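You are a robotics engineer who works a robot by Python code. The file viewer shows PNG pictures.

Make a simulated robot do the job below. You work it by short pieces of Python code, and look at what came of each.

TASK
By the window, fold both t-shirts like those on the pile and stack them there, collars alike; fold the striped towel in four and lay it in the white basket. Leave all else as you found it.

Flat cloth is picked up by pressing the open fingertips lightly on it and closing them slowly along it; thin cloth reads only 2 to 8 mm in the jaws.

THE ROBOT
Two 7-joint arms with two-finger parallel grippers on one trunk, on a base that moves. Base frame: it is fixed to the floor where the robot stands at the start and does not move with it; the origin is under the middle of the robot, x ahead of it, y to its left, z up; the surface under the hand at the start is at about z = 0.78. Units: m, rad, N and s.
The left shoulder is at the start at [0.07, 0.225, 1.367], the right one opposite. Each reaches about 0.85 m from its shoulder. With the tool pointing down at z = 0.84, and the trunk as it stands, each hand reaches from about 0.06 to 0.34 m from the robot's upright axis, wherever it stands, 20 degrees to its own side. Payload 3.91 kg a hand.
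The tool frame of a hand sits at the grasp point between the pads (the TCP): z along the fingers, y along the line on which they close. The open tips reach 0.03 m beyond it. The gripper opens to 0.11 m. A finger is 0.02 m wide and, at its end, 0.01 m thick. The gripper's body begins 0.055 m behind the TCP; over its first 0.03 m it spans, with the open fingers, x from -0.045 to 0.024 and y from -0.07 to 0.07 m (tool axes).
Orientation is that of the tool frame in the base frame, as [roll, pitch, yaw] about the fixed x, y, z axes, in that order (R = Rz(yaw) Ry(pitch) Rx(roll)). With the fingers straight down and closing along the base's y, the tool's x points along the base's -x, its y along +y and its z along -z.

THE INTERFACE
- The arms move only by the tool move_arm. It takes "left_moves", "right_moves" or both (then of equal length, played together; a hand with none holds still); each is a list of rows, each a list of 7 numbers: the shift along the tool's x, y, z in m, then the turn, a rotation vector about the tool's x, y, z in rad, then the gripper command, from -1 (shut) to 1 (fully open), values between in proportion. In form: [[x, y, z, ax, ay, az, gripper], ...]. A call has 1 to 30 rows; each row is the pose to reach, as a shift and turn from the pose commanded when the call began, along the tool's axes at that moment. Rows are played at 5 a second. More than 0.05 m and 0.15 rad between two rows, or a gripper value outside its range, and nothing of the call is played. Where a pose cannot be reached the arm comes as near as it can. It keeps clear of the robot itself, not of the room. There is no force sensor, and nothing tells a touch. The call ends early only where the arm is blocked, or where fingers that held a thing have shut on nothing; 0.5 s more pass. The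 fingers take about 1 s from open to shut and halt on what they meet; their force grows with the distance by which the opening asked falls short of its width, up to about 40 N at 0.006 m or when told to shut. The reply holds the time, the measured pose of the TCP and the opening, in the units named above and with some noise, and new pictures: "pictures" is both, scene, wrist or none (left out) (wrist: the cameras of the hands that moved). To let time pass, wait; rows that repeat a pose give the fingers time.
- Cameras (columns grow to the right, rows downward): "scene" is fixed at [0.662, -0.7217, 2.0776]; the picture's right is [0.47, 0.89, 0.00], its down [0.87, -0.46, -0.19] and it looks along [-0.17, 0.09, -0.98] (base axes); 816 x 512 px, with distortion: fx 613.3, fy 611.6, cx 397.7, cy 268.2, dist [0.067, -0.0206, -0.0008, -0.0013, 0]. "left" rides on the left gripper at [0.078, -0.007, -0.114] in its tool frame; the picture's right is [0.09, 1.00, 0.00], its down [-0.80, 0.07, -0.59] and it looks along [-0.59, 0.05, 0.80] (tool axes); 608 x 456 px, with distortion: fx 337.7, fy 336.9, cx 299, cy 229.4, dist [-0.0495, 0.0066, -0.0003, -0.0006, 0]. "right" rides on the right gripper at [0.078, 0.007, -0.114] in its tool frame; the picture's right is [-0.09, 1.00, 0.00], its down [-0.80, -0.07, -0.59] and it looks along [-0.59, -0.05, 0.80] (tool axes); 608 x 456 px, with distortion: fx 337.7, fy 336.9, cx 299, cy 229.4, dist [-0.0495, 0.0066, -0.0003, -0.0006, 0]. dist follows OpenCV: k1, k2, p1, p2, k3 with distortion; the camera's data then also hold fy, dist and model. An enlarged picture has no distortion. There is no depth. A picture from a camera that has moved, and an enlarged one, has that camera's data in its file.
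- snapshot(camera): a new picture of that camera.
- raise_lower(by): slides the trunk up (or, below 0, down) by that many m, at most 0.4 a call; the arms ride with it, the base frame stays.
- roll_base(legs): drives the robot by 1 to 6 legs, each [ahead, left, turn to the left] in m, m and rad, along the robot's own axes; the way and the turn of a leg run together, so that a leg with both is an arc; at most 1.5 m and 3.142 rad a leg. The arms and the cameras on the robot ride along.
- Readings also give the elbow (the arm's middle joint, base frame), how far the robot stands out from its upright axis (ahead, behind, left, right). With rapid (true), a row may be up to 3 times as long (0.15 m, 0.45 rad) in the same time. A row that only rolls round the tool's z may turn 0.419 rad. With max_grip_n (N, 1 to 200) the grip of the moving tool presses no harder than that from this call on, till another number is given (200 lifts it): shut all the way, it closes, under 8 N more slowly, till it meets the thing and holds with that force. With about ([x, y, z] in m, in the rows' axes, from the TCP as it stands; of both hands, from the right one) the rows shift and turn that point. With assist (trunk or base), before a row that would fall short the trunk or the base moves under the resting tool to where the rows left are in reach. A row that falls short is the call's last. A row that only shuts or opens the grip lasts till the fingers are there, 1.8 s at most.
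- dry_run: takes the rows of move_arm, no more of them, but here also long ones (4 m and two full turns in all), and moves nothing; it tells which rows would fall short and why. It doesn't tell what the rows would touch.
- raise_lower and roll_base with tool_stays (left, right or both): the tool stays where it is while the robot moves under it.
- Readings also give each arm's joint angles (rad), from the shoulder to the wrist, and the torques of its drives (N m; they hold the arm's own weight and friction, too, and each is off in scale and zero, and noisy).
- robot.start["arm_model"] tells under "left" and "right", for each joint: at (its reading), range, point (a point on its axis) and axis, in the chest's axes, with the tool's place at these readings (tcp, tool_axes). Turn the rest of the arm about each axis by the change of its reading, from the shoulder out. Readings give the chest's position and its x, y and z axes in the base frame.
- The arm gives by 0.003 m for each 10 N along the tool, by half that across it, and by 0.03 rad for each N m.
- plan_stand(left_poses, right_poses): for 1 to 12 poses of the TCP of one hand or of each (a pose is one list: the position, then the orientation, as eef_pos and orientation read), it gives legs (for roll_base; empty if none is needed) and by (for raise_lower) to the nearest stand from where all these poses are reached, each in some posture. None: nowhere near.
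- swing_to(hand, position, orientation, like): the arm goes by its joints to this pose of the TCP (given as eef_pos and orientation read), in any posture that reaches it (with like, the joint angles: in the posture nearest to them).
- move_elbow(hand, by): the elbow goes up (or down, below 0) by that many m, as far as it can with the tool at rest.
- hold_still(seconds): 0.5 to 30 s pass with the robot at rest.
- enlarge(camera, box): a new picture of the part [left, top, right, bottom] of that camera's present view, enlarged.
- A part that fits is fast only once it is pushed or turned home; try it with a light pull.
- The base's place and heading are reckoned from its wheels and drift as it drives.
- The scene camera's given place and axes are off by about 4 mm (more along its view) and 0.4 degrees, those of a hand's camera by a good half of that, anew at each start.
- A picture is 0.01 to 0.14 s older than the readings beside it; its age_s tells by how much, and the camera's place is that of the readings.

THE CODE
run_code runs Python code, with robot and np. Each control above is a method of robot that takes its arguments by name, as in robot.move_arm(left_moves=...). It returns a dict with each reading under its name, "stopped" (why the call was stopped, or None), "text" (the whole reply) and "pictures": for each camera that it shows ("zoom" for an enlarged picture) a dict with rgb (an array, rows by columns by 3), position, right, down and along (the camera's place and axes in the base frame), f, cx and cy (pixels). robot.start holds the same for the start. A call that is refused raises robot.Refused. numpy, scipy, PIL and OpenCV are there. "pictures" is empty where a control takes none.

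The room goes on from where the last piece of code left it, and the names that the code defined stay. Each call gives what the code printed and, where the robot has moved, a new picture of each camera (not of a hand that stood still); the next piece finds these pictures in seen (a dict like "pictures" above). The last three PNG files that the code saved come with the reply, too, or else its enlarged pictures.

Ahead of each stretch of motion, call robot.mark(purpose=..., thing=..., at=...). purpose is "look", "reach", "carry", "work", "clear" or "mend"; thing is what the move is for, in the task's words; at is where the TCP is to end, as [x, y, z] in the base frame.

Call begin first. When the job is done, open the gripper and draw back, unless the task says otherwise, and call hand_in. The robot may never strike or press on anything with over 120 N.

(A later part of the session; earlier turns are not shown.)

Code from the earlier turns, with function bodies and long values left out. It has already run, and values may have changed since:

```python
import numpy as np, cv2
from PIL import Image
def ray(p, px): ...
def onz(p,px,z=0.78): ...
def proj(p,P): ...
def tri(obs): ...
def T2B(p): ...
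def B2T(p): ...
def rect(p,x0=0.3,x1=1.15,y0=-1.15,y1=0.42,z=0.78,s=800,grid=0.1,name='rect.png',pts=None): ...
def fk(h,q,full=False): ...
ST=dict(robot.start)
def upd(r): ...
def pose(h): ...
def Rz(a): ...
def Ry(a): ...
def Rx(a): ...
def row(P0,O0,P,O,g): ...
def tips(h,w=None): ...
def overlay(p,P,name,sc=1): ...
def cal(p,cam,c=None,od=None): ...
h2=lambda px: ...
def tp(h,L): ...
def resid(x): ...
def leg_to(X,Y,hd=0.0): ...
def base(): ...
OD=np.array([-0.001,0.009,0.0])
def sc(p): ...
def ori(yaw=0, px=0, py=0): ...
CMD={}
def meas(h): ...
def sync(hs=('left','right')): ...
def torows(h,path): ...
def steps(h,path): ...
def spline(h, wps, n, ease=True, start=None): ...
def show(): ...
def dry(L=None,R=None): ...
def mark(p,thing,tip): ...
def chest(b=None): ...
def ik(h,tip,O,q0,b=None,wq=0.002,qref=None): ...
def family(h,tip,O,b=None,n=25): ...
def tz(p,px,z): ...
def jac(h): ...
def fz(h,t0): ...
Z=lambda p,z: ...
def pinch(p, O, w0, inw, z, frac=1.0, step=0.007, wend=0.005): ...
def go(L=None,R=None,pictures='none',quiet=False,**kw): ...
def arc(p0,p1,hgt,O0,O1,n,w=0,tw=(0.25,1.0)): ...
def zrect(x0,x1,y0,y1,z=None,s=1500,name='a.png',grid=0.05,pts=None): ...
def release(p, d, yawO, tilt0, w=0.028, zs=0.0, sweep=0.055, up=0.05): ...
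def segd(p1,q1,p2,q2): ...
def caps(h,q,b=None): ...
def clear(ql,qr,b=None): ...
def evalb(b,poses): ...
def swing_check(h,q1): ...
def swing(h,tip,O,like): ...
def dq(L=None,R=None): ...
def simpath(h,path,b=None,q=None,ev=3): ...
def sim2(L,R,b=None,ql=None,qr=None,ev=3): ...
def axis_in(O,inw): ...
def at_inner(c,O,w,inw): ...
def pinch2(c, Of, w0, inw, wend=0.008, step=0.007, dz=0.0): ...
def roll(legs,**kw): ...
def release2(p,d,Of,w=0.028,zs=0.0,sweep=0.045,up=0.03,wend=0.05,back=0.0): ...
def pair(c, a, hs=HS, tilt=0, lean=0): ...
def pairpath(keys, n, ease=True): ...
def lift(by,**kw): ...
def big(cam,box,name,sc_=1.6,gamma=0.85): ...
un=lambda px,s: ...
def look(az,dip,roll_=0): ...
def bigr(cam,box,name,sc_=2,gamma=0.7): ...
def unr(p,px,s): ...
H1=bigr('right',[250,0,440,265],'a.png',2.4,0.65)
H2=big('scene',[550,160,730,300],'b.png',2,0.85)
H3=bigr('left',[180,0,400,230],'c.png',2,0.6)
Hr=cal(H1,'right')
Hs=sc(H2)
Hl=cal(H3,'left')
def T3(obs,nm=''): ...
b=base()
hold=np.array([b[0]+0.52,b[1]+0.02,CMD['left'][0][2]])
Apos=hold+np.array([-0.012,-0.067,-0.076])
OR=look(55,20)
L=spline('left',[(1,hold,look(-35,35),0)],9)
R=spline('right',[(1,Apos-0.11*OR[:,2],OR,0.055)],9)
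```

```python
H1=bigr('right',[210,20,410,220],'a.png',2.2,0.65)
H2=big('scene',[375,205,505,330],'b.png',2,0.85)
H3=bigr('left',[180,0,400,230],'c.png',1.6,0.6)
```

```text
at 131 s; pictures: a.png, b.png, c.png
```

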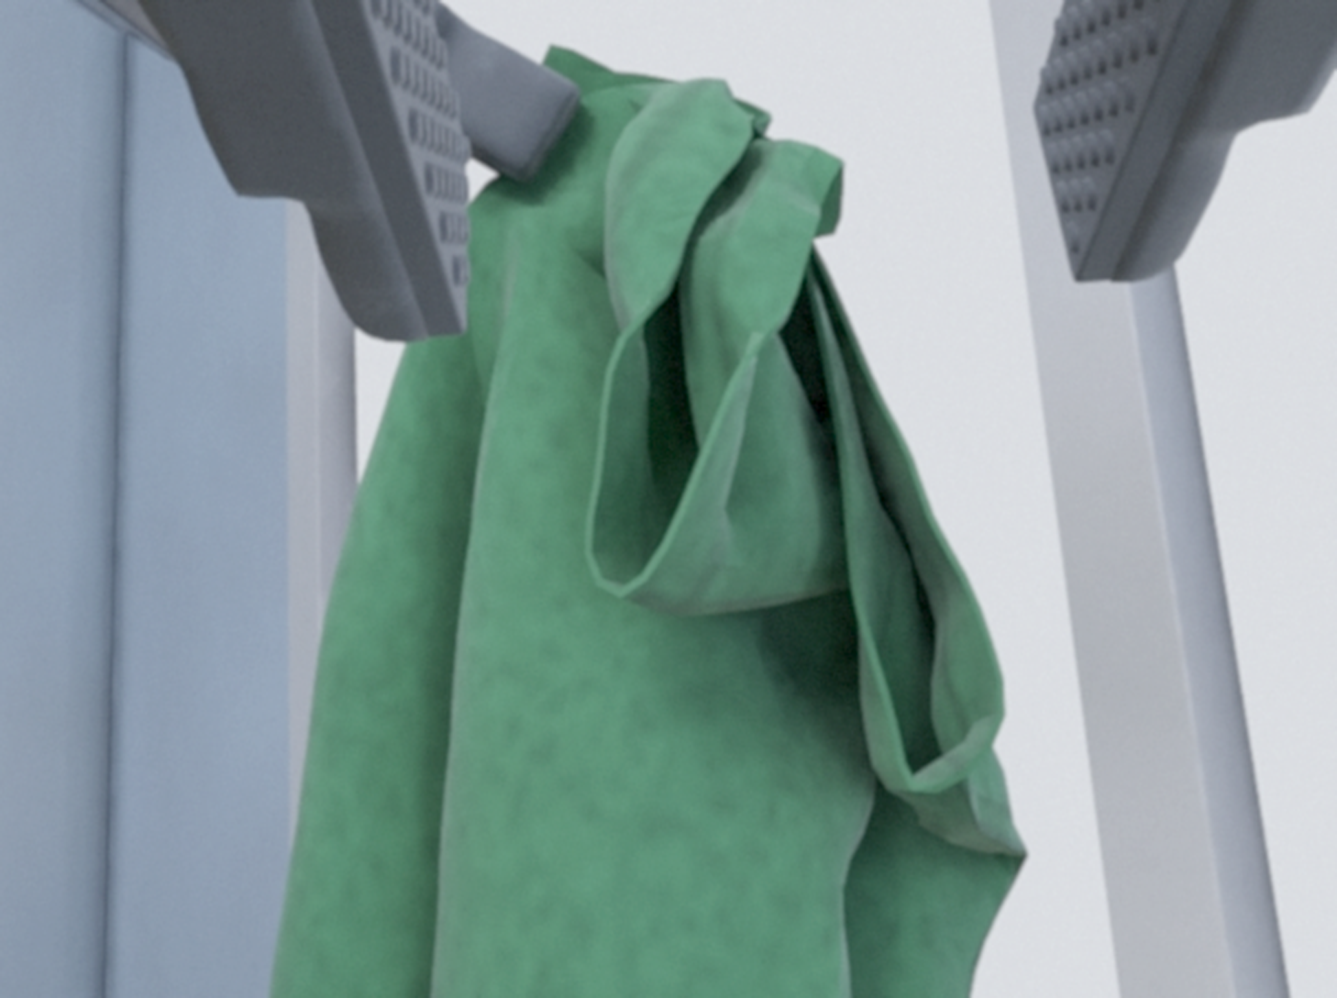

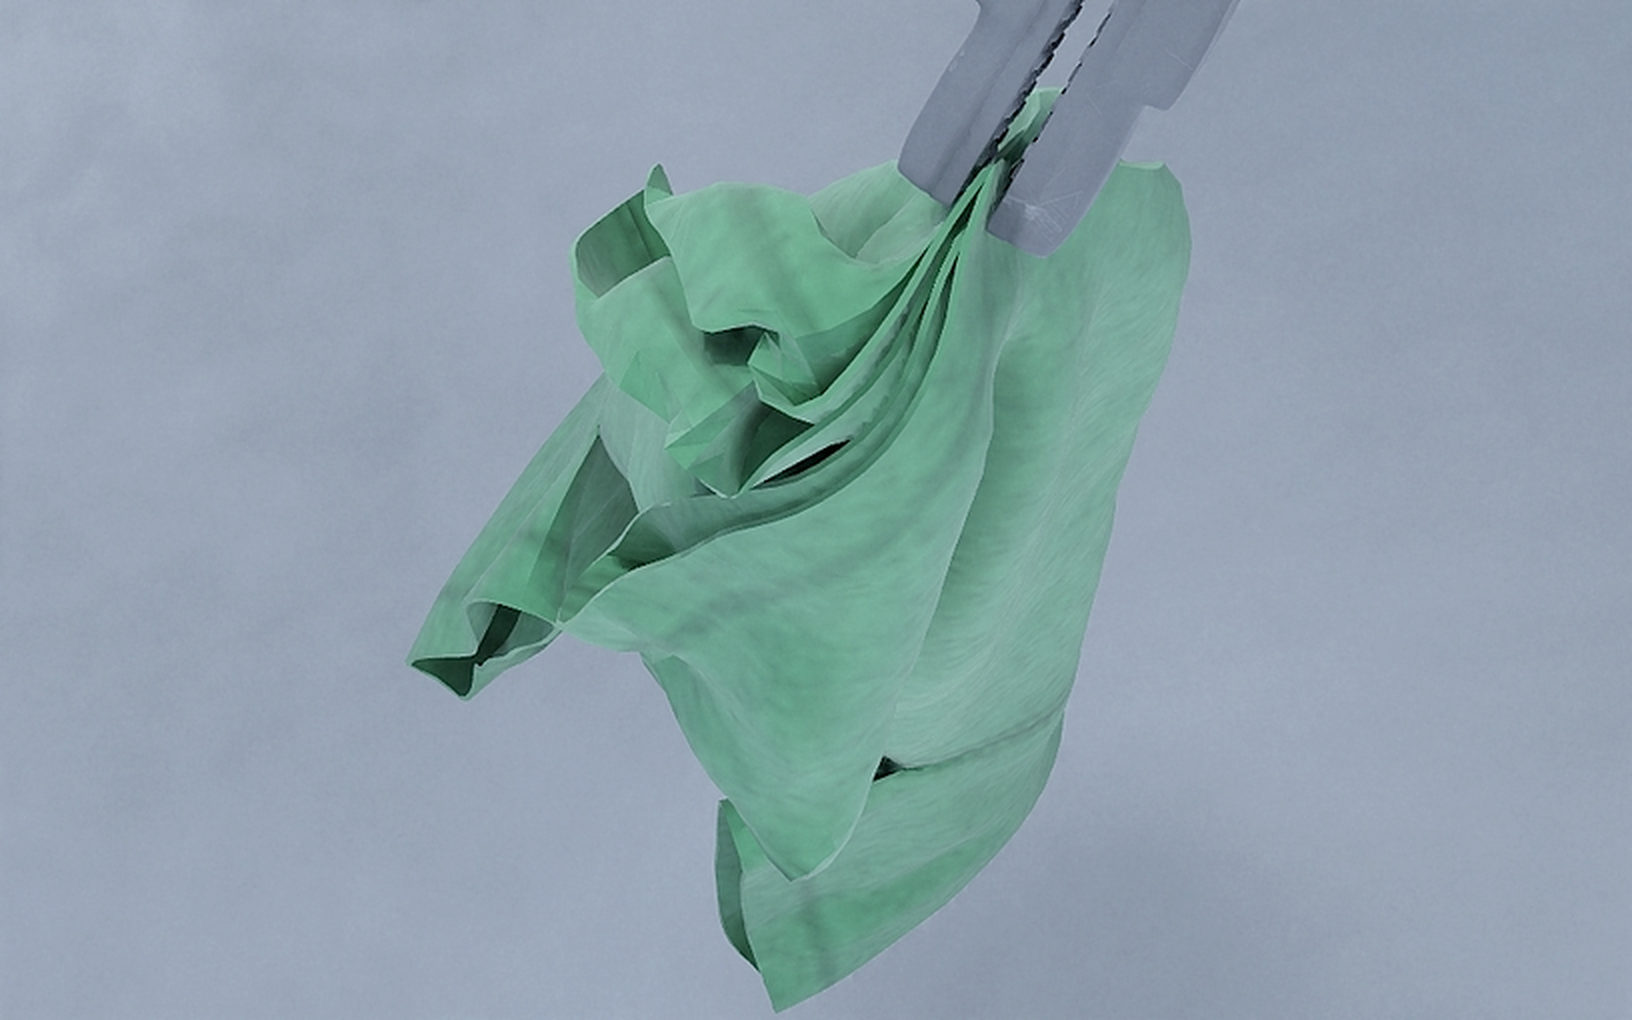

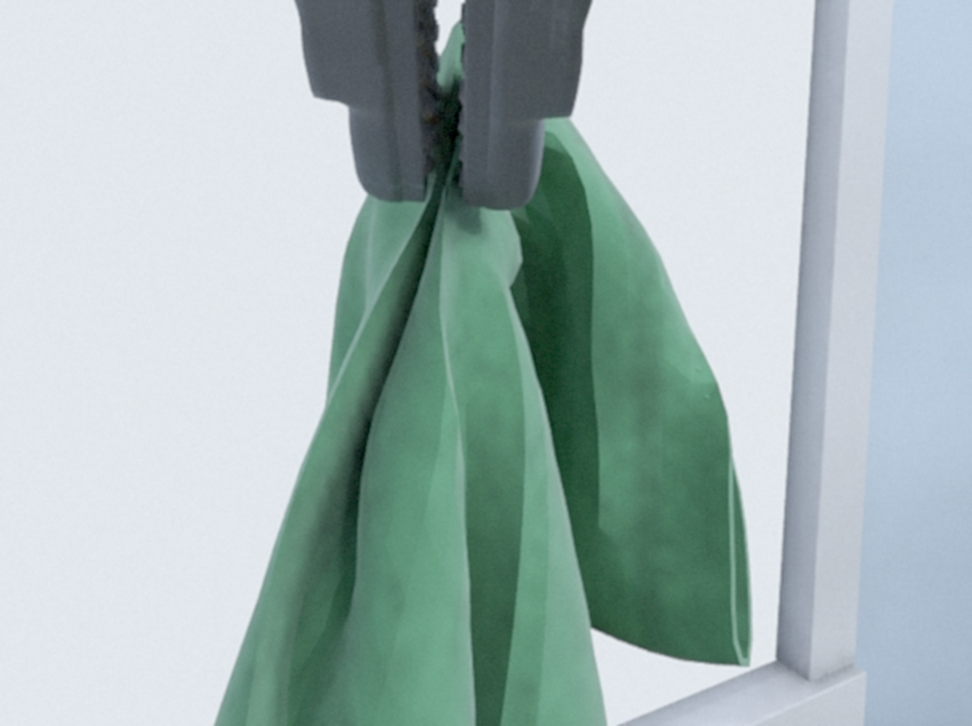

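```python
Hr=cal(H1,'right');Hs=sc(H2);Hl=cal(H3,'left')
A=T3([(Hr,unr(H1,(620,595),2.2)),(Hl,unr(H3,(745,663),1.6))],'A')
T3([(Hr,unr(H1,(620,595),2.2)),(Hs,un((580,235),2))],'A s')
T3([(Hr,unr(H1,(625,335),2.2)),(Hl,unr(H3,(718,385),1.6))],'A outer layer up')
T3([(Hr,unr(H1,(625,335),2.2)),(Hs,un((650,190),2))],'A outer layer up s')
T3([(Hr,unr(H1,(760,335),2.2)),(Hs,un((597,297),2))],'A inner layer up s')
T3([(Hr,unr(H1,(915,785),2.2)),(Hs,un((560,625),2))],'B')
for px in ((680,652),(600,630)):
    # seam points of the left view against the seam line of the right view
    for q in ((700,612),(770,606),(845,588)): T3([(Hr,unr(H1,q,2.2)),(Hl,unr(H3,px,1.6))],str((px,q)))
```

```text
A [ 0.6963 -0.3345  1.2847] [array([-1.4,  3. ]), array([-0.6, -5. ])]
A s [ 0.6894 -0.3495  1.2844] [array([-9.1, -1.3]), array([ 4.4, -7.8])]
A outer layer up [ 0.7027 -0.3311  1.3253] [array([-1.4,  6.5]), array([ 0.5, -9.5])]
A outer layer up s [ 0.695  -0.3411  1.3223] [array([0.8, 0.1]), array([-0.4,  0.8])]
A inner layer up s [ 0.7124 -0.3512  1.3209] [array([4.3, 0.5]), array([-2.6,  4. ])]
B [ 0.7453 -0.3528  1.2497] [array([-21.8,  -1.8]), array([ 13.9, -17.1])]
((680, 652), (700, 612)) [ 0.7105 -0.3345  1.2797] [array([-0.3,  0.6]), array([-0.1, -1. ])]
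((680, 652), (770, 606)) [ 0.7176 -0.3413  1.2774] [array([ 3. , -7.1]), array([ 0.7, 10.4])]
((680, 652), (845, 588)) [ 0.725  -0.3484  1.2759] [array([  7.1, -17.5]), array([ 1.1, 24.3])]
((600, 630), (700, 612)) [ 0.7188 -0.324   1.2798] [array([-2. ,  4.7]), array([-0.4, -7.5])]
((600, 630), (770, 606)) [ 0.7267 -0.3306  1.2773] [array([ 1.2, -2.8]), array([0.1, 4.2])]
((600, 630), (845, 588)) [ 0.7349 -0.3376  1.2758] [array([  5.2, -13.1]), array([ 0.2, 18.6])]
at 131 s; pictures: none, as the robot has not moved
```

```python
OR=look(36,12); g=np.array([0.719,-0.329,1.2935])
R=spline('right',[(0.6,g-0.055*OR[:,2],OR,0.038),(1,g,OR,0.038)],9)
if dry(R=R):
    mark('reach','green t-shirt',g); go(R=R)
H1=bigr('right',[190,60,400,260],'a.png',2,0.65)
H2=big('scene',[375,205,505,330],'b.png',1.5,0.85)
```

```text
right 9 max step [0.02  0.082]
every row is in reach
left tip [ 0.7189 -0.2853  1.364 ] err mm [-0.5  3.2  0.2] rot [-0.001 -0.005 -0.001] w 0.0043 q [2.007, 0.876, -1.62, 2.246, -0.937, -0.297, 2.344] tq [13.2, -2.06, 8.34, -3.77, 1.41, -0.67, -0.14] elb [0.46 0.14 1.52]
right tip [ 0.7188 -0.326   1.2939] err mm [-0.2  3.   0.4] rot [ 0.    -0.002  0.002] w 0.0393 q [-0.944, 2.442, 0.473, 2.339, 0.565, -0.716, 1.669] tq [14.97, 0.97, 3.94, -1.01, 1.65, -0.04, -0.06] elb [ 0.47 -0.72  1.56]
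at 138 s; pictures: scene, right, a.png, b.png
```

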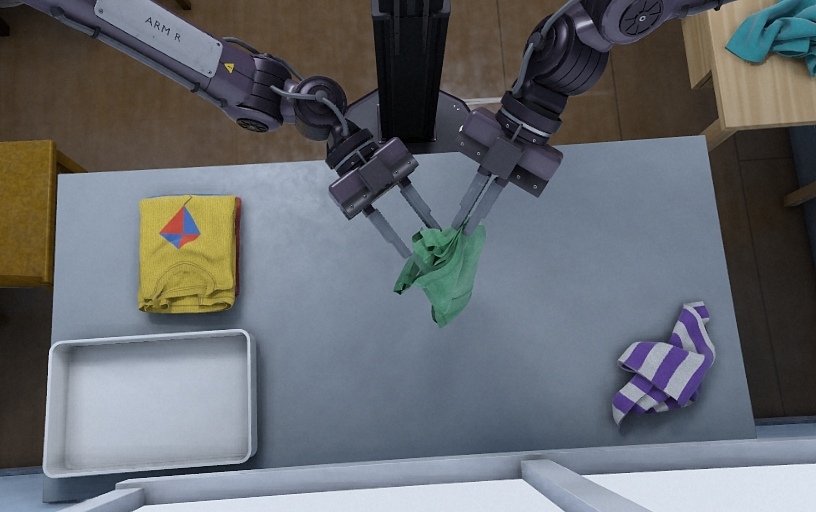

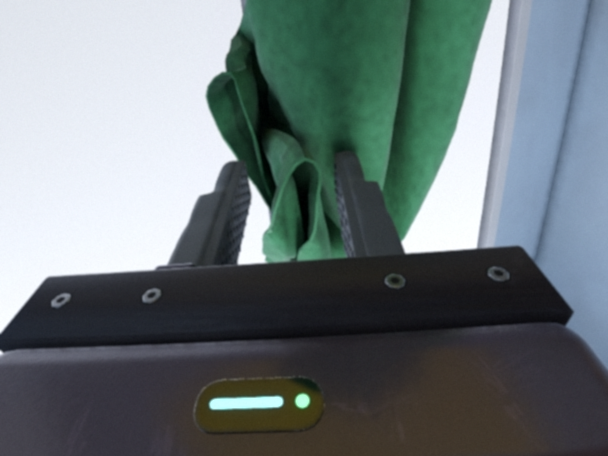

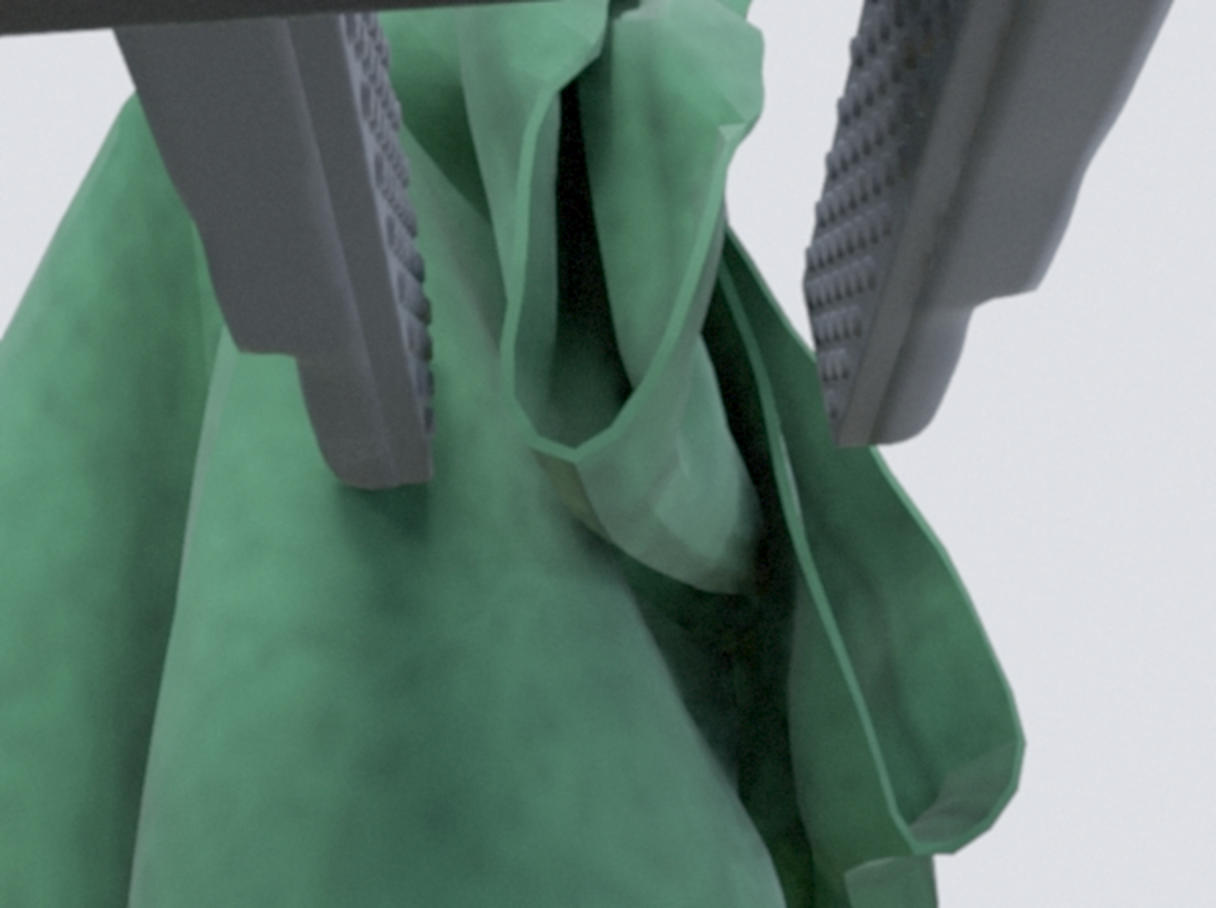

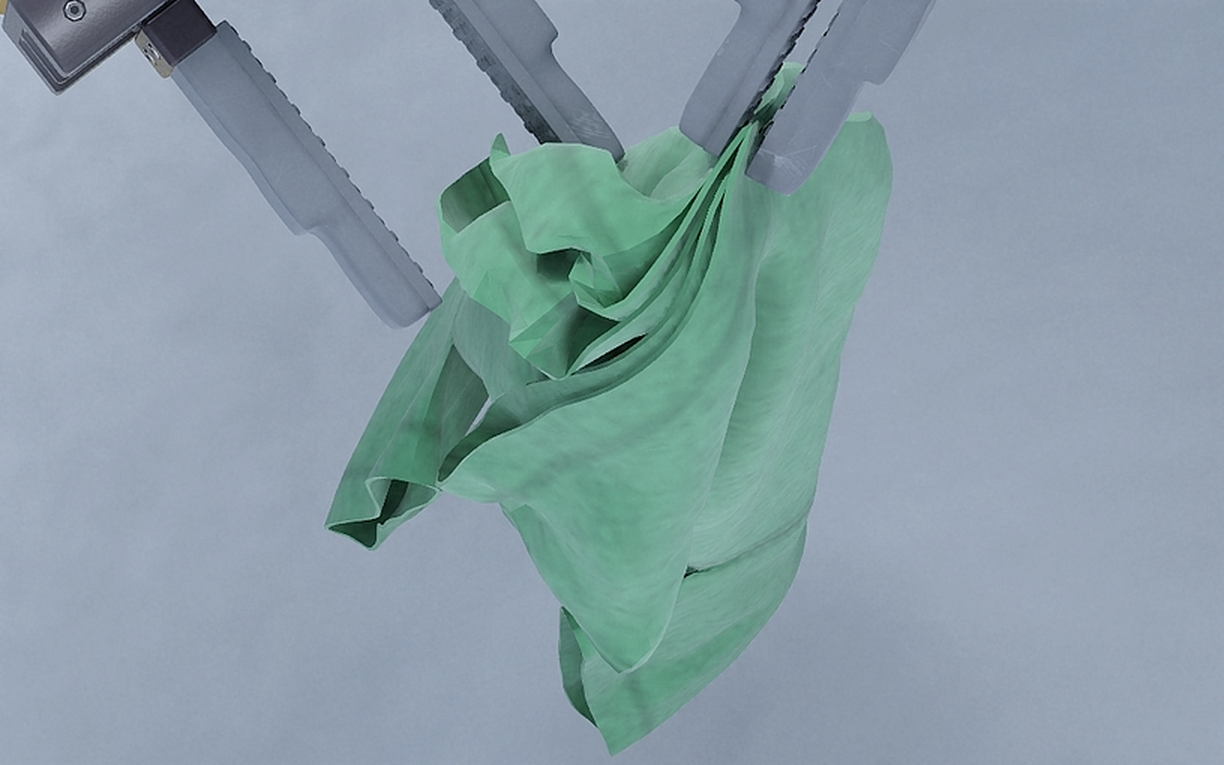

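```python
go(R=[(g,OR,w) for w in (0.026,0.014,0,0)])
H1=bigr('right',[190,60,400,260],'a.png',1.5,0.65)
H2=big('scene',[375,205,505,330],'b.png',1.5,0.85)
```

```text
left tip [ 0.719  -0.2852  1.364 ] err mm [-0.4  3.2  0.2] rot [-0.001 -0.005 -0.001] w 0.0043 q [2.007, 0.876, -1.62, 2.244, -0.937, -0.297, 2.344] tq [13.02, -1.69, 8.59, -3.93, 1.42, -0.66, -0.16] elb [0.46 0.14 1.52]
right tip [ 0.7194 -0.3266  1.2935] err mm [ 0.4  2.4 -0. ] rot [-0.001 -0.     0.001] w 0.0025 q [-0.944, 2.438, 0.473, 2.339, 0.562, -0.712, 1.67] tq [16.35, 0.99, 4.19, -0.62, 1.51, 0.01, 0.03] elb [ 0.47 -0.72  1.56]
at 145 s; pictures: scene, right, a.png, b.png
```

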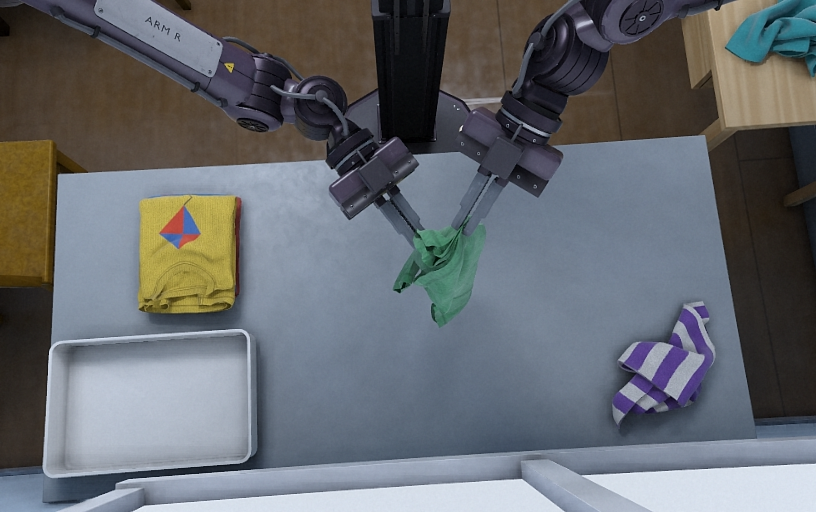

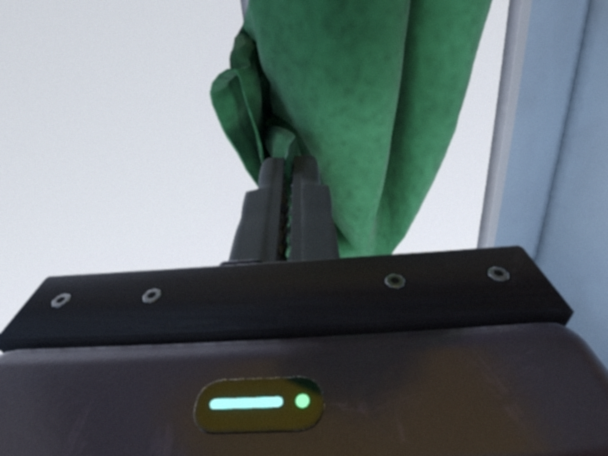

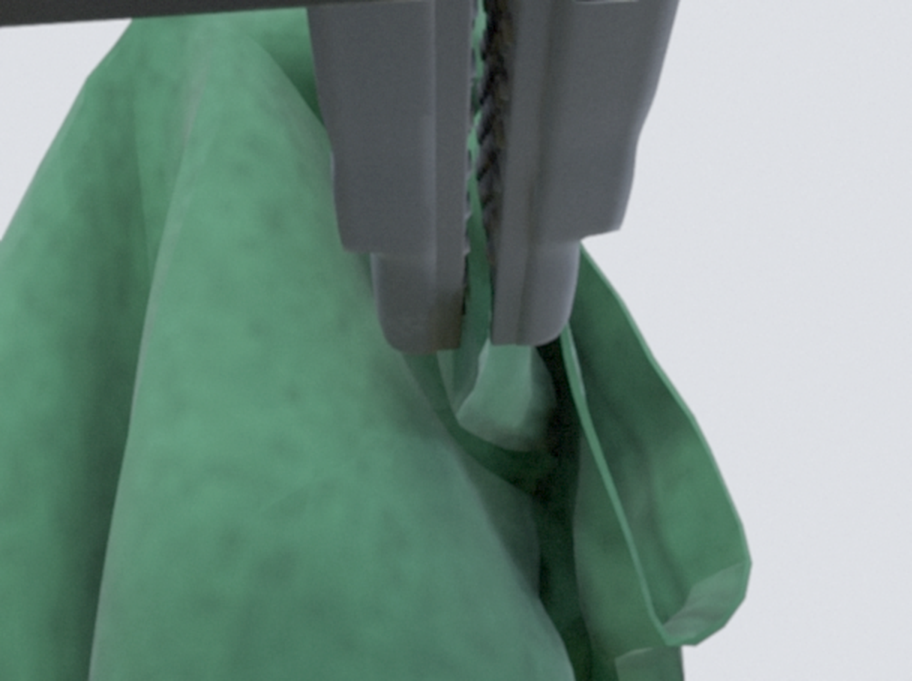

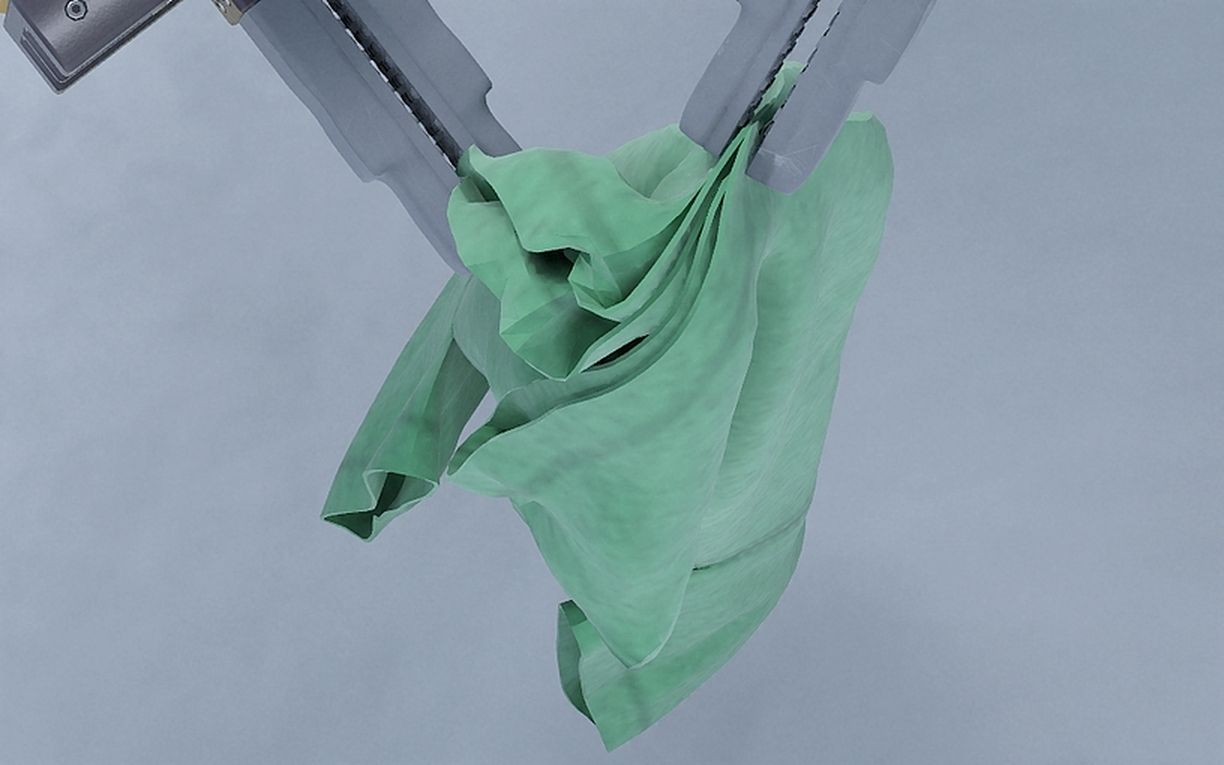

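```python
sync(); CMD['right'][2]=0; CMD['left'][2]=0
OLv=look(-50,20)
L=spline('left',[(1,[0.69,-0.225,1.275],look(-42,30),0)],6)
L+=[(L[-1][0],L[-1][1],w) for w in (0.02,0.04)]
L+=spline('left',[(0.4,[0.62,-0.16,1.24],look(-46,25),0.06),(1,[0.53,-0.12,1.06],OLv,0.07)],10,start=L[-1])
if dry(L):
    mark('clear','green t-shirt',L[-1][0]); go(L)
tgt,O=[0.68,-0.35,1.42],look(60,45)
for seed in ([1.9,1.0,-1.7,2.1,-0.8,0.0,1.5],[1.7,1.3,-1.5,2.1,-0.8,0.3,1.3]):
    q1,e_,el,m=ik('right',tgt,O,np.array(seed)); print(q1,e_,el,m)
swing_check('right',q1)
```

```text
left 18 max step [0.041 0.032]
left hand would fall short: row 12, 13, 14 (row 12: joint 3, 4 at its end (1 is at the shoulder); short by 0.02 m and 0.017 rad; another posture of the arm reaches the last pose; with assist the robot looks for a place from which the rows are in reach)
[ 2.0957  0.9527 -1.5185  2.0513 -1.0257  0.3495  1.9204] 1.254321098786838e-05 [ 0.4331 -0.7659  1.5338] 0.4404277090665196
[ 1.9803  0.9418 -1.3784  2.0416 -1.1068  0.3185  1.8937] 1.8406350178414775e-05 [ 0.444  -0.7641  1.5178] 0.3592623769327843
[ 0.713 -0.328  1.297] [ 0.79  0.58 -0.2 ] elb [ 0.47 -0.72  1.56] clr 0.074
[ 0.781 -0.48   1.359] [ 0.92  0.35 -0.19] elb [ 0.36 -0.78  1.59] clr 0.158
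[ 0.791 -0.585  1.395] [ 0.95  0.23 -0.2 ] elb [ 0.29 -0.81  1.54] clr 0.241
[ 0.788 -0.592  1.398] [ 0.92  0.31 -0.24] elb [ 0.27 -0.83  1.47] clr 0.257
[ 0.778 -0.507  1.405] [ 0.78  0.55 -0.3 ] elb [ 0.32 -0.83  1.42] clr 0.204
[ 0.736 -0.4    1.42 ] [ 0.54  0.72 -0.44] elb [ 0.4  -0.81  1.44] clr 0.124
[ 0.68 -0.35  1.42] [ 0.35  0.61 -0.71] elb [ 0.44 -0.76  1.52] clr 0.075
at 145 s; pictures: scene
```

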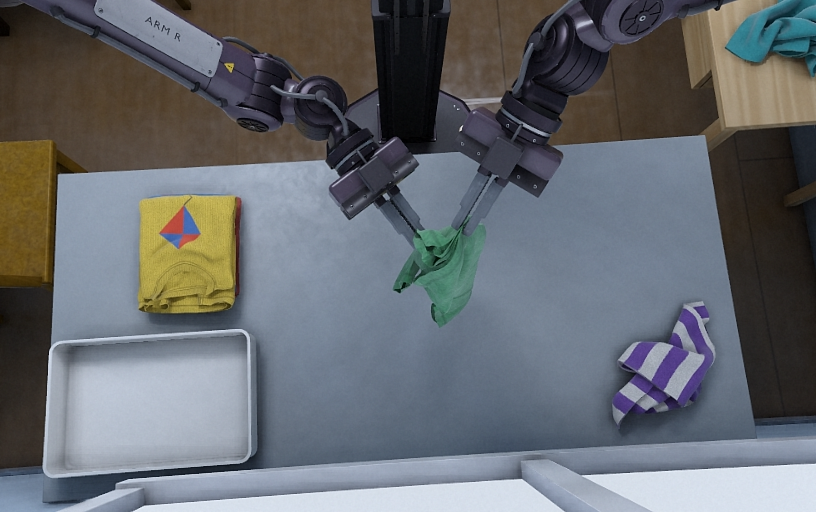

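```python
OLv=look(-68,20)
L=spline('left',[(1,[0.695,-0.222,1.275],look(-48,30),0)],6)
L+=[(L[-1][0],L[-1][1],w) for w in (0.02,0.04)]
L+=spline('left',[(0.4,[0.655,-0.145,1.24],look(-58,26),0.06),(1,[0.60,-0.11,1.08],OLv,0.07)],9,start=L[-1])
if dry(L):
    mark('clear','green t-shirt',L[-1][0]); go(L)
def swing_dev(h,q1):
    q0=np.array(ST[h+'_joint angles']); c,Rc=chest(); T=[]
    for u in np.linspace(0,1,13):
        P,O=fk(h,q0+(q1-q0)*u); T.append(c+Rc@(P+0.03*O[:,2]))
    T=np.array(T); return max(segd(t,t,T[0],T[-1]) for t in T),T.min(0),T.max(0)
for tgt,O in (([0.68,-0.35,1.42],look(60,45)),([0.66,-0.38,1.42],look(70,40)),([0.64,-0.36,1.42],look(75,45)),([0.66,-0.40,1.42],look(65,35))):
  for seed in ([1.7,1.3,-1.5,2.1,-0.8,0.3,1.3],[1.2,1.2,-0.8,2.1,-1.0,0.3,1.3]):
    q1,e_,el,m=ik('right',tgt,O,np.array(seed)); print(tgt,q1.round(2),round(e_,4),el.round(2),round(m,2),swing_dev('right',q1))
```

```text
left 17 max step [0.038 0.058]
every row is in reach
left tip [ 0.5992 -0.111   1.0809] err mm [-0.8 -1.   0.9] rot [0.001 0.008 0.001] w 0.0685 q [1.218, 1.501, -2.096, 1.953, 0.099, 0.613, 0.853] tq [7.0, 2.46, 6.85, 2.3, 1.51, 0.45, -0.14] elb [0.3  0.21 1.41]
right tip [ 0.7196 -0.3255  1.2932] err mm [ 0.2  1.1 -0.2] rot [-0.001  0.     0.   ] w 0.0025 q [-0.944, 2.44, 0.475, 2.335, 0.56, -0.712, 1.674] tq [16.2, 1.45, 4.24, -0.12, 1.79, -0.13, -0.05] elb [ 0.47 -0.72  1.56]
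[0.68, -0.35, 1.42] [ 1.98  0.94 -1.38  2.04 -1.11  0.32  1.89] 0.0 [ 0.44 -0.76  1.52] 0.36 (np.float64(0.27660342009024735), array([ 0.68  , -0.6033,  1.2973]), array([ 0.7913, -0.3275,  1.4216]))
[0.68, -0.35, 1.42] [ 1.61  0.83 -0.91  2.   -1.4   0.18  1.81] 0.0 [ 0.48 -0.74  1.46] 0.06 (np.float64(0.2826895380583559), array([ 0.68  , -0.6061,  1.2973]), array([ 0.798 , -0.3275,  1.42  ]))
[0.66, -0.38, 1.42] [ 1.91  1.13 -1.35  2.09 -1.01  0.49  1.68] 0.0 [ 0.41 -0.8   1.49] 0.43 (np.float64(0.24091693791614802), array([ 0.66  , -0.5881,  1.2973]), array([ 0.784 , -0.3275,  1.42  ]))
[0.66, -0.38, 1.42] [ 1.48  1.   -0.81  2.05 -1.3   0.37  1.59] 0.0 [ 0.44 -0.78  1.44] 0.16 (np.float64(0.23944492890980934), array([ 0.66  , -0.5835,  1.2973]), array([ 0.7901, -0.3275,  1.42  ]))
[0.64, -0.36, 1.42] [ 1.97  1.03 -1.36  2.06 -1.09  0.54  1.67] 0.0 [ 0.43 -0.78  1.51] 0.38 (np.float64(0.26321788518773864), array([ 0.64  , -0.5851,  1.2973]), array([ 0.7852, -0.3275,  1.4214]))
[0.64, -0.36, 1.42] [ 1.57  0.9  -0.86  2.02 -1.4   0.41  1.59] 0.0 [ 0.47 -0.76  1.45] 0.07 (np.float64(0.26528639377535806), array([ 0.64  , -0.584 ,  1.2973]), array([ 0.7915, -0.3275,  1.42  ]))
[0.66, -0.4, 1.42] [ 1.87  1.27 -1.34  2.18 -0.91  0.43  1.72] 0.0 [ 0.37 -0.81  1.47] 0.34 (np.float64(0.21037415541524895), array([ 0.66  , -0.5815,  1.2973]), array([ 0.7772, -0.3275,  1.4205]))
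[0.66, -0.4, 1.42] [ 1.36  1.15 -0.73  2.15 -1.17  0.35  1.65] 0.0 [ 0.4  -0.8   1.42] 0.3 (np.float64(0.1985669294914742), array([ 0.66  , -0.5621,  1.2973]), array([ 0.7806, -0.3275,  1.42  ]))
at 150 s; pictures: scene, left
```

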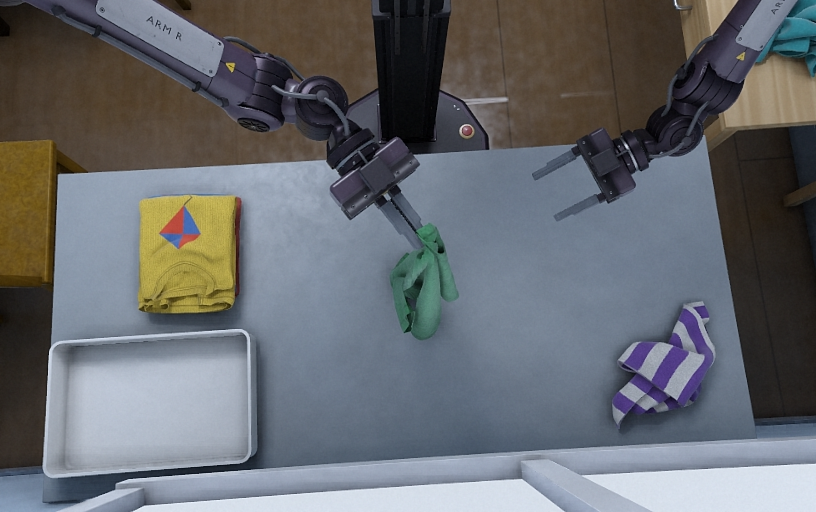

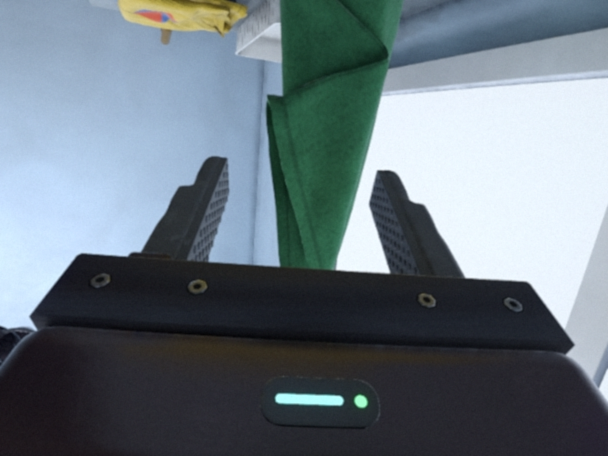

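```python
H1=bigr('left',[230,0,430,265],'a.png',2.2,0.6)
H2=big('scene',[370,215,490,350],'b.png',2,0.85)
```

```text
at 152 s; pictures: a.png, b.png
```

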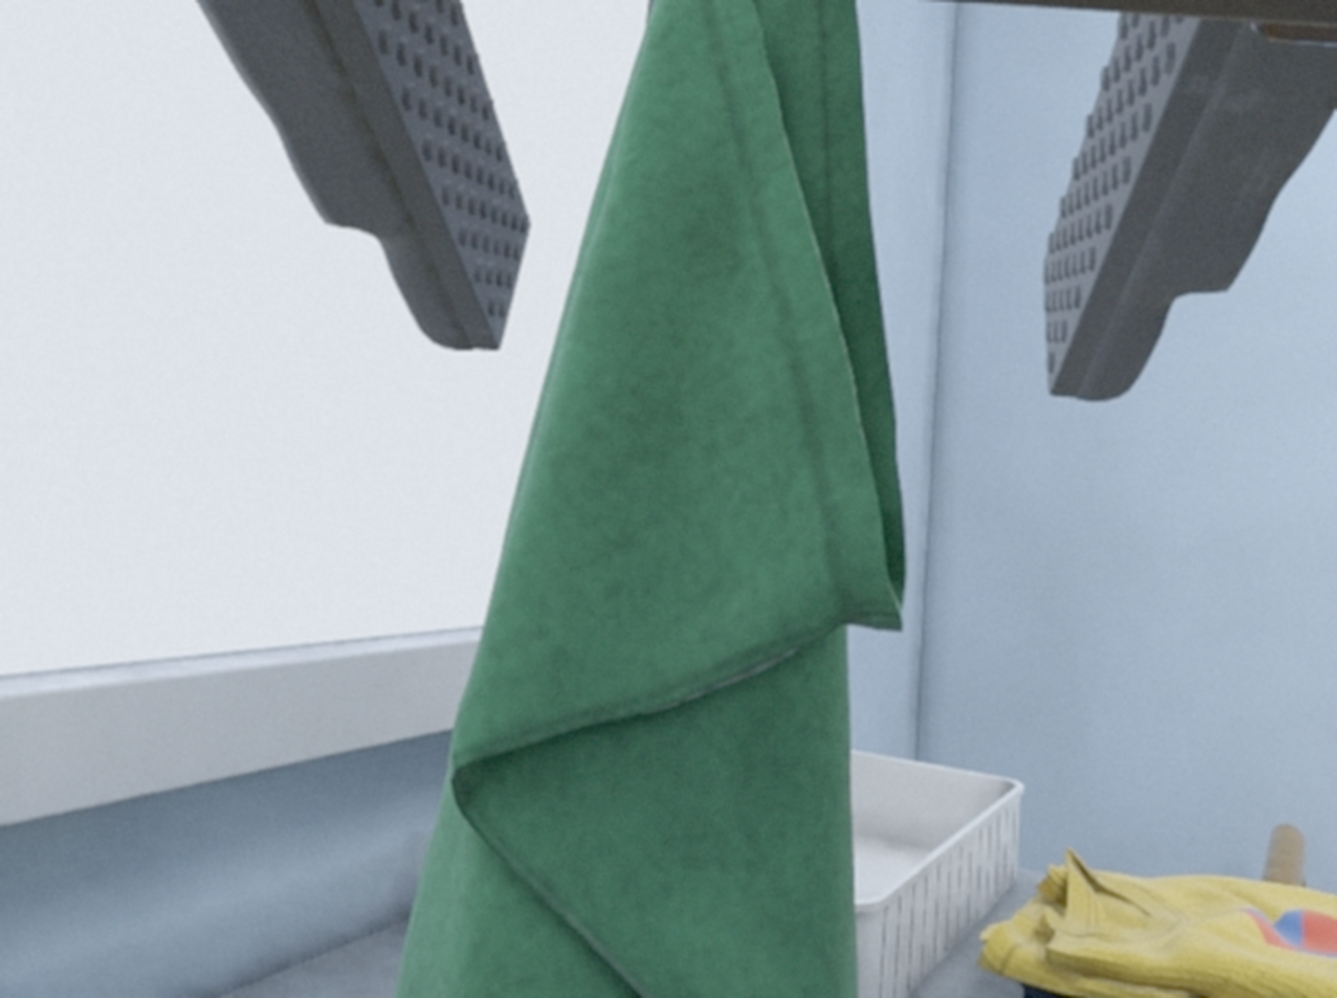

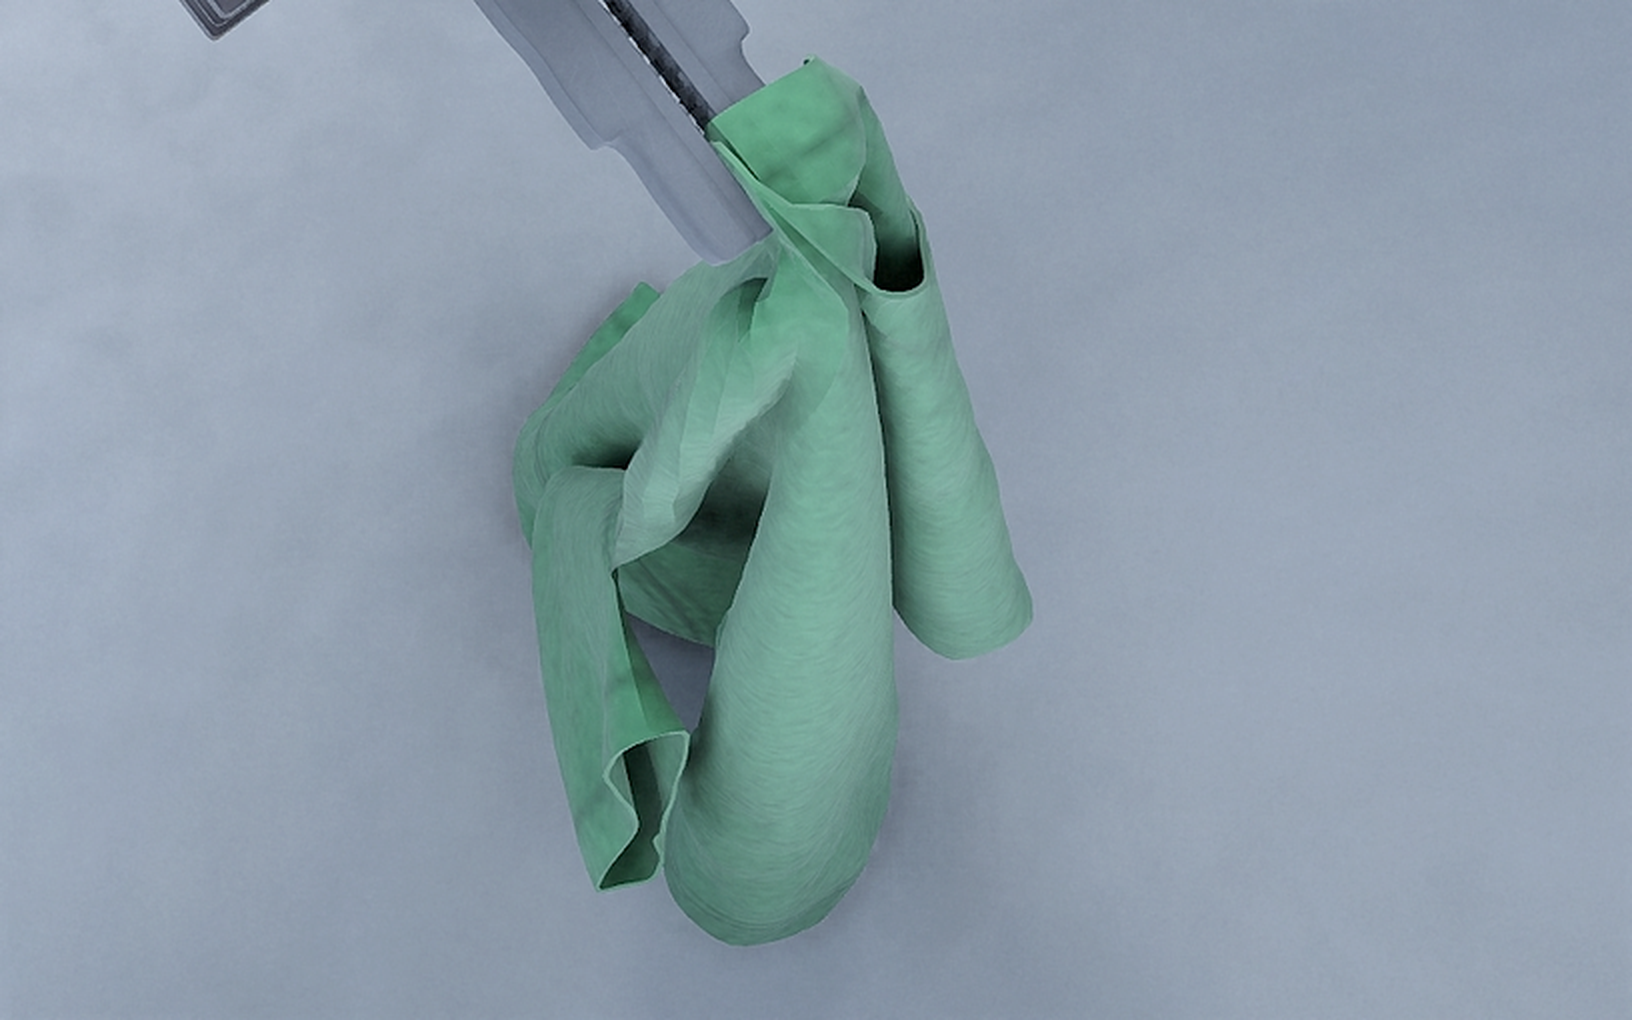

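```python
Hl=cal(H1,'left');Hs=sc(H2)
# register the scene camera on the right fingertips
t,O=meas('right'); print('tip',t,'scene says',tz(Hs,un((770,228),2),t[2]+0.008)[0])
K=T3([(Hl,unr(H1,(455,770),2.2)),(Hs,un((985,655),2))],'kink')
r_=B2T(ray(Hl,unr(H1,(900,625),2.2))[0]); c_=B2T(Hl['position'])
for d_ in (0.30,0.32,0.34,0.36,0.38):
    P=c_+d_*r_/np.linalg.norm(r_); print(P,np.linalg.norm(P-K).round(3),np.linalg.norm(P-t).round(3),(proj(Hs,T2B(P))[0]*2).round())
for tgt,O in (([0.76,-0.45,1.43],look(5,20)),([0.76,-0.48,1.43],look(0,20)),([0.72,-0.48,1.43],look(0,30))):
  for seed in ([1.7,1.3,-1.5,2.1,-0.8,-0.5,1.8],[1.2,1.2,-0.8,2.1,-0.6,-0.5,1.8]):
    q1,e_,el,m=ik('right',tgt,O,np.array(seed)); print(tgt,q1.round(2),round(e_,4),el.round(2),round(m,2),swing_dev('right',q1))
```

```text
tip [ 0.7196 -0.3255  1.2932] scene says [ 0.7124 -0.3359  1.3012]
kink [ 0.7514 -0.2717  0.9792] [array([-8.3, -0. ]), array([6.6, 7.5])]
[ 0.6268 -0.2504  1.0322] 0.137 0.287 [1065.  106.]
[ 0.6331 -0.2693  1.0306] 0.129 0.282 [987. 140.]
[ 0.6395 -0.2882  1.0289] 0.124 0.279 [908. 173.]
[ 0.6459 -0.3071  1.0272] 0.121 0.277 [829. 206.]
[ 0.6523 -0.326   1.0255] 0.122 0.276 [750. 239.]
[0.76, -0.45, 1.43] [ 1.92  0.94 -1.43  2.27 -1.32 -0.71  2.71] 0.0001 [ 0.45 -0.76  1.51] 0.14 (np.float64(0.21250288455040708), array([ 0.7141, -0.654 ,  1.2973]), array([ 0.7837, -0.3275,  1.43  ]))
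[0.76, -0.45, 1.43] [ 1.65  0.9  -1.13  2.25 -1.47 -0.78  2.66] 0.0001 [ 0.47 -0.76  1.46] 0.0 (np.float64(0.21775422195857), array([ 0.7141, -0.6556,  1.2973]), array([ 0.7853, -0.3275,  1.43  ]))
[0.76, -0.48, 1.43] [ 1.95  0.96 -1.45  2.27 -1.4  -0.73  2.79] 0.0001 [ 0.44 -0.77  1.51] 0.06 (np.float64(0.1925976958013973), array([ 0.7141, -0.66  ,  1.2973]), array([ 0.7829, -0.3275,  1.43  ]))
[0.76, -0.48, 1.43] [ 1.83  0.95 -1.31  2.27 -1.47 -0.76  2.77] 0.0001 [ 0.45 -0.77  1.49] 0.0 (np.float64(0.19537957210703616), array([ 0.7141, -0.6613,  1.2973]), array([ 0.7837, -0.3275,  1.43  ]))
[0.72, -0.48, 1.43] [ 2.26  0.93 -1.61  2.31 -1.47 -0.38  2.94] 0.0001 [ 0.42 -0.76  1.56] 0.0 (np.float64(0.16593512201246333), array([ 0.7141, -0.6299,  1.2973]), array([ 0.7782, -0.3275,  1.43  ]))
[0.72, -0.48, 1.43] [ 2.26  0.93 -1.61  2.31 -1.47 -0.38  2.94] 0.0001 [ 0.42 -0.76  1.56] 0.0 (np.float64(0.16593880965470528), array([ 0.7141, -0.63  ,  1.2973]), array([ 0.7782, -0.3275,  1.43  ]))
at 152 s; pictures: none, as the robot has not moved
```

```python
OD[:2]+=[0.006,0.009]
mark('carry','green t-shirt',[0.74,-0.31,1.43])
roll([leg_to(0.20,-0.20,0)])
b=base(); tgt=[b[0]+0.54,b[1]-0.13,1.43]; O=look(14,20)
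q1,e_,el,m=ik('right',tgt,O,np.array([1.7,1.2,-1.3,2.2,-1.0,-0.5,2.2])); print(q1,e_,el,m,swing_dev('right',q1))
try:
    swing('right',tgt,O,q1); show()
except robot.Refused as ex: print('refused',ex)
```

```text
stopped None base [ 0.2023 -0.2008 -0.0936  1.4358]
left tip [ 0.5996 -0.0022  1.0807] err mm [0. 0. 0.] rot [0. 0. 0.] w 0.0685 q [1.216, 1.499, -2.096, 1.953, 0.099, 0.611, 0.853] tq [7.12, 2.55, 6.73, 2.28, 1.31, 0.44, -0.17] elb [0.3  0.32 1.41]
right tip [ 0.7198 -0.2156  1.2933] err mm [0. 0. 0.] rot [0. 0. 0.] w 0.0025 q [-0.944, 2.44, 0.473, 2.335, 0.56, -0.712, 1.672] tq [16.66, 0.98, 4.28, -0.32, 1.81, -0.05, -0.05] elb [ 0.47 -0.61  1.56]
[ 1.7838  1.0751 -1.2738  2.3525 -1.1655 -0.6206  2.4728] 2.0232828811876005e-05 [ 0.426  -0.6807  1.4771] 0.16073939199874587 (np.float64(0.19842644430765974), array([ 0.7171, -0.5224,  1.2965]), array([ 0.7811, -0.2215,  1.43  ]))
None
left tip [ 0.5998 -0.0039  1.0811] err mm [ 0.2 -1.7  0.4] rot [ 0.002 -0.    -0.   ] w 0.0685 q [1.189, 1.508, -2.058, 1.958, 0.089, 0.613, 0.852] tq [6.89, 2.74, 6.61, 1.65, 1.46, 0.52, -0.14] elb [0.3  0.32 1.41]
right tip [ 0.7428 -0.331   1.4299] err mm [0. 0. 0.] rot [0. 0. 0.] w 0.0025 q [1.754, 1.07, -1.211, 2.358, -1.215, -0.614, 2.487] tq [15.0, -0.1, 5.09, -3.3, 0.95, -0.78, 0.02] elb [ 0.43 -0.68  1.47]
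at 160 s; pictures: scene, right, left
```

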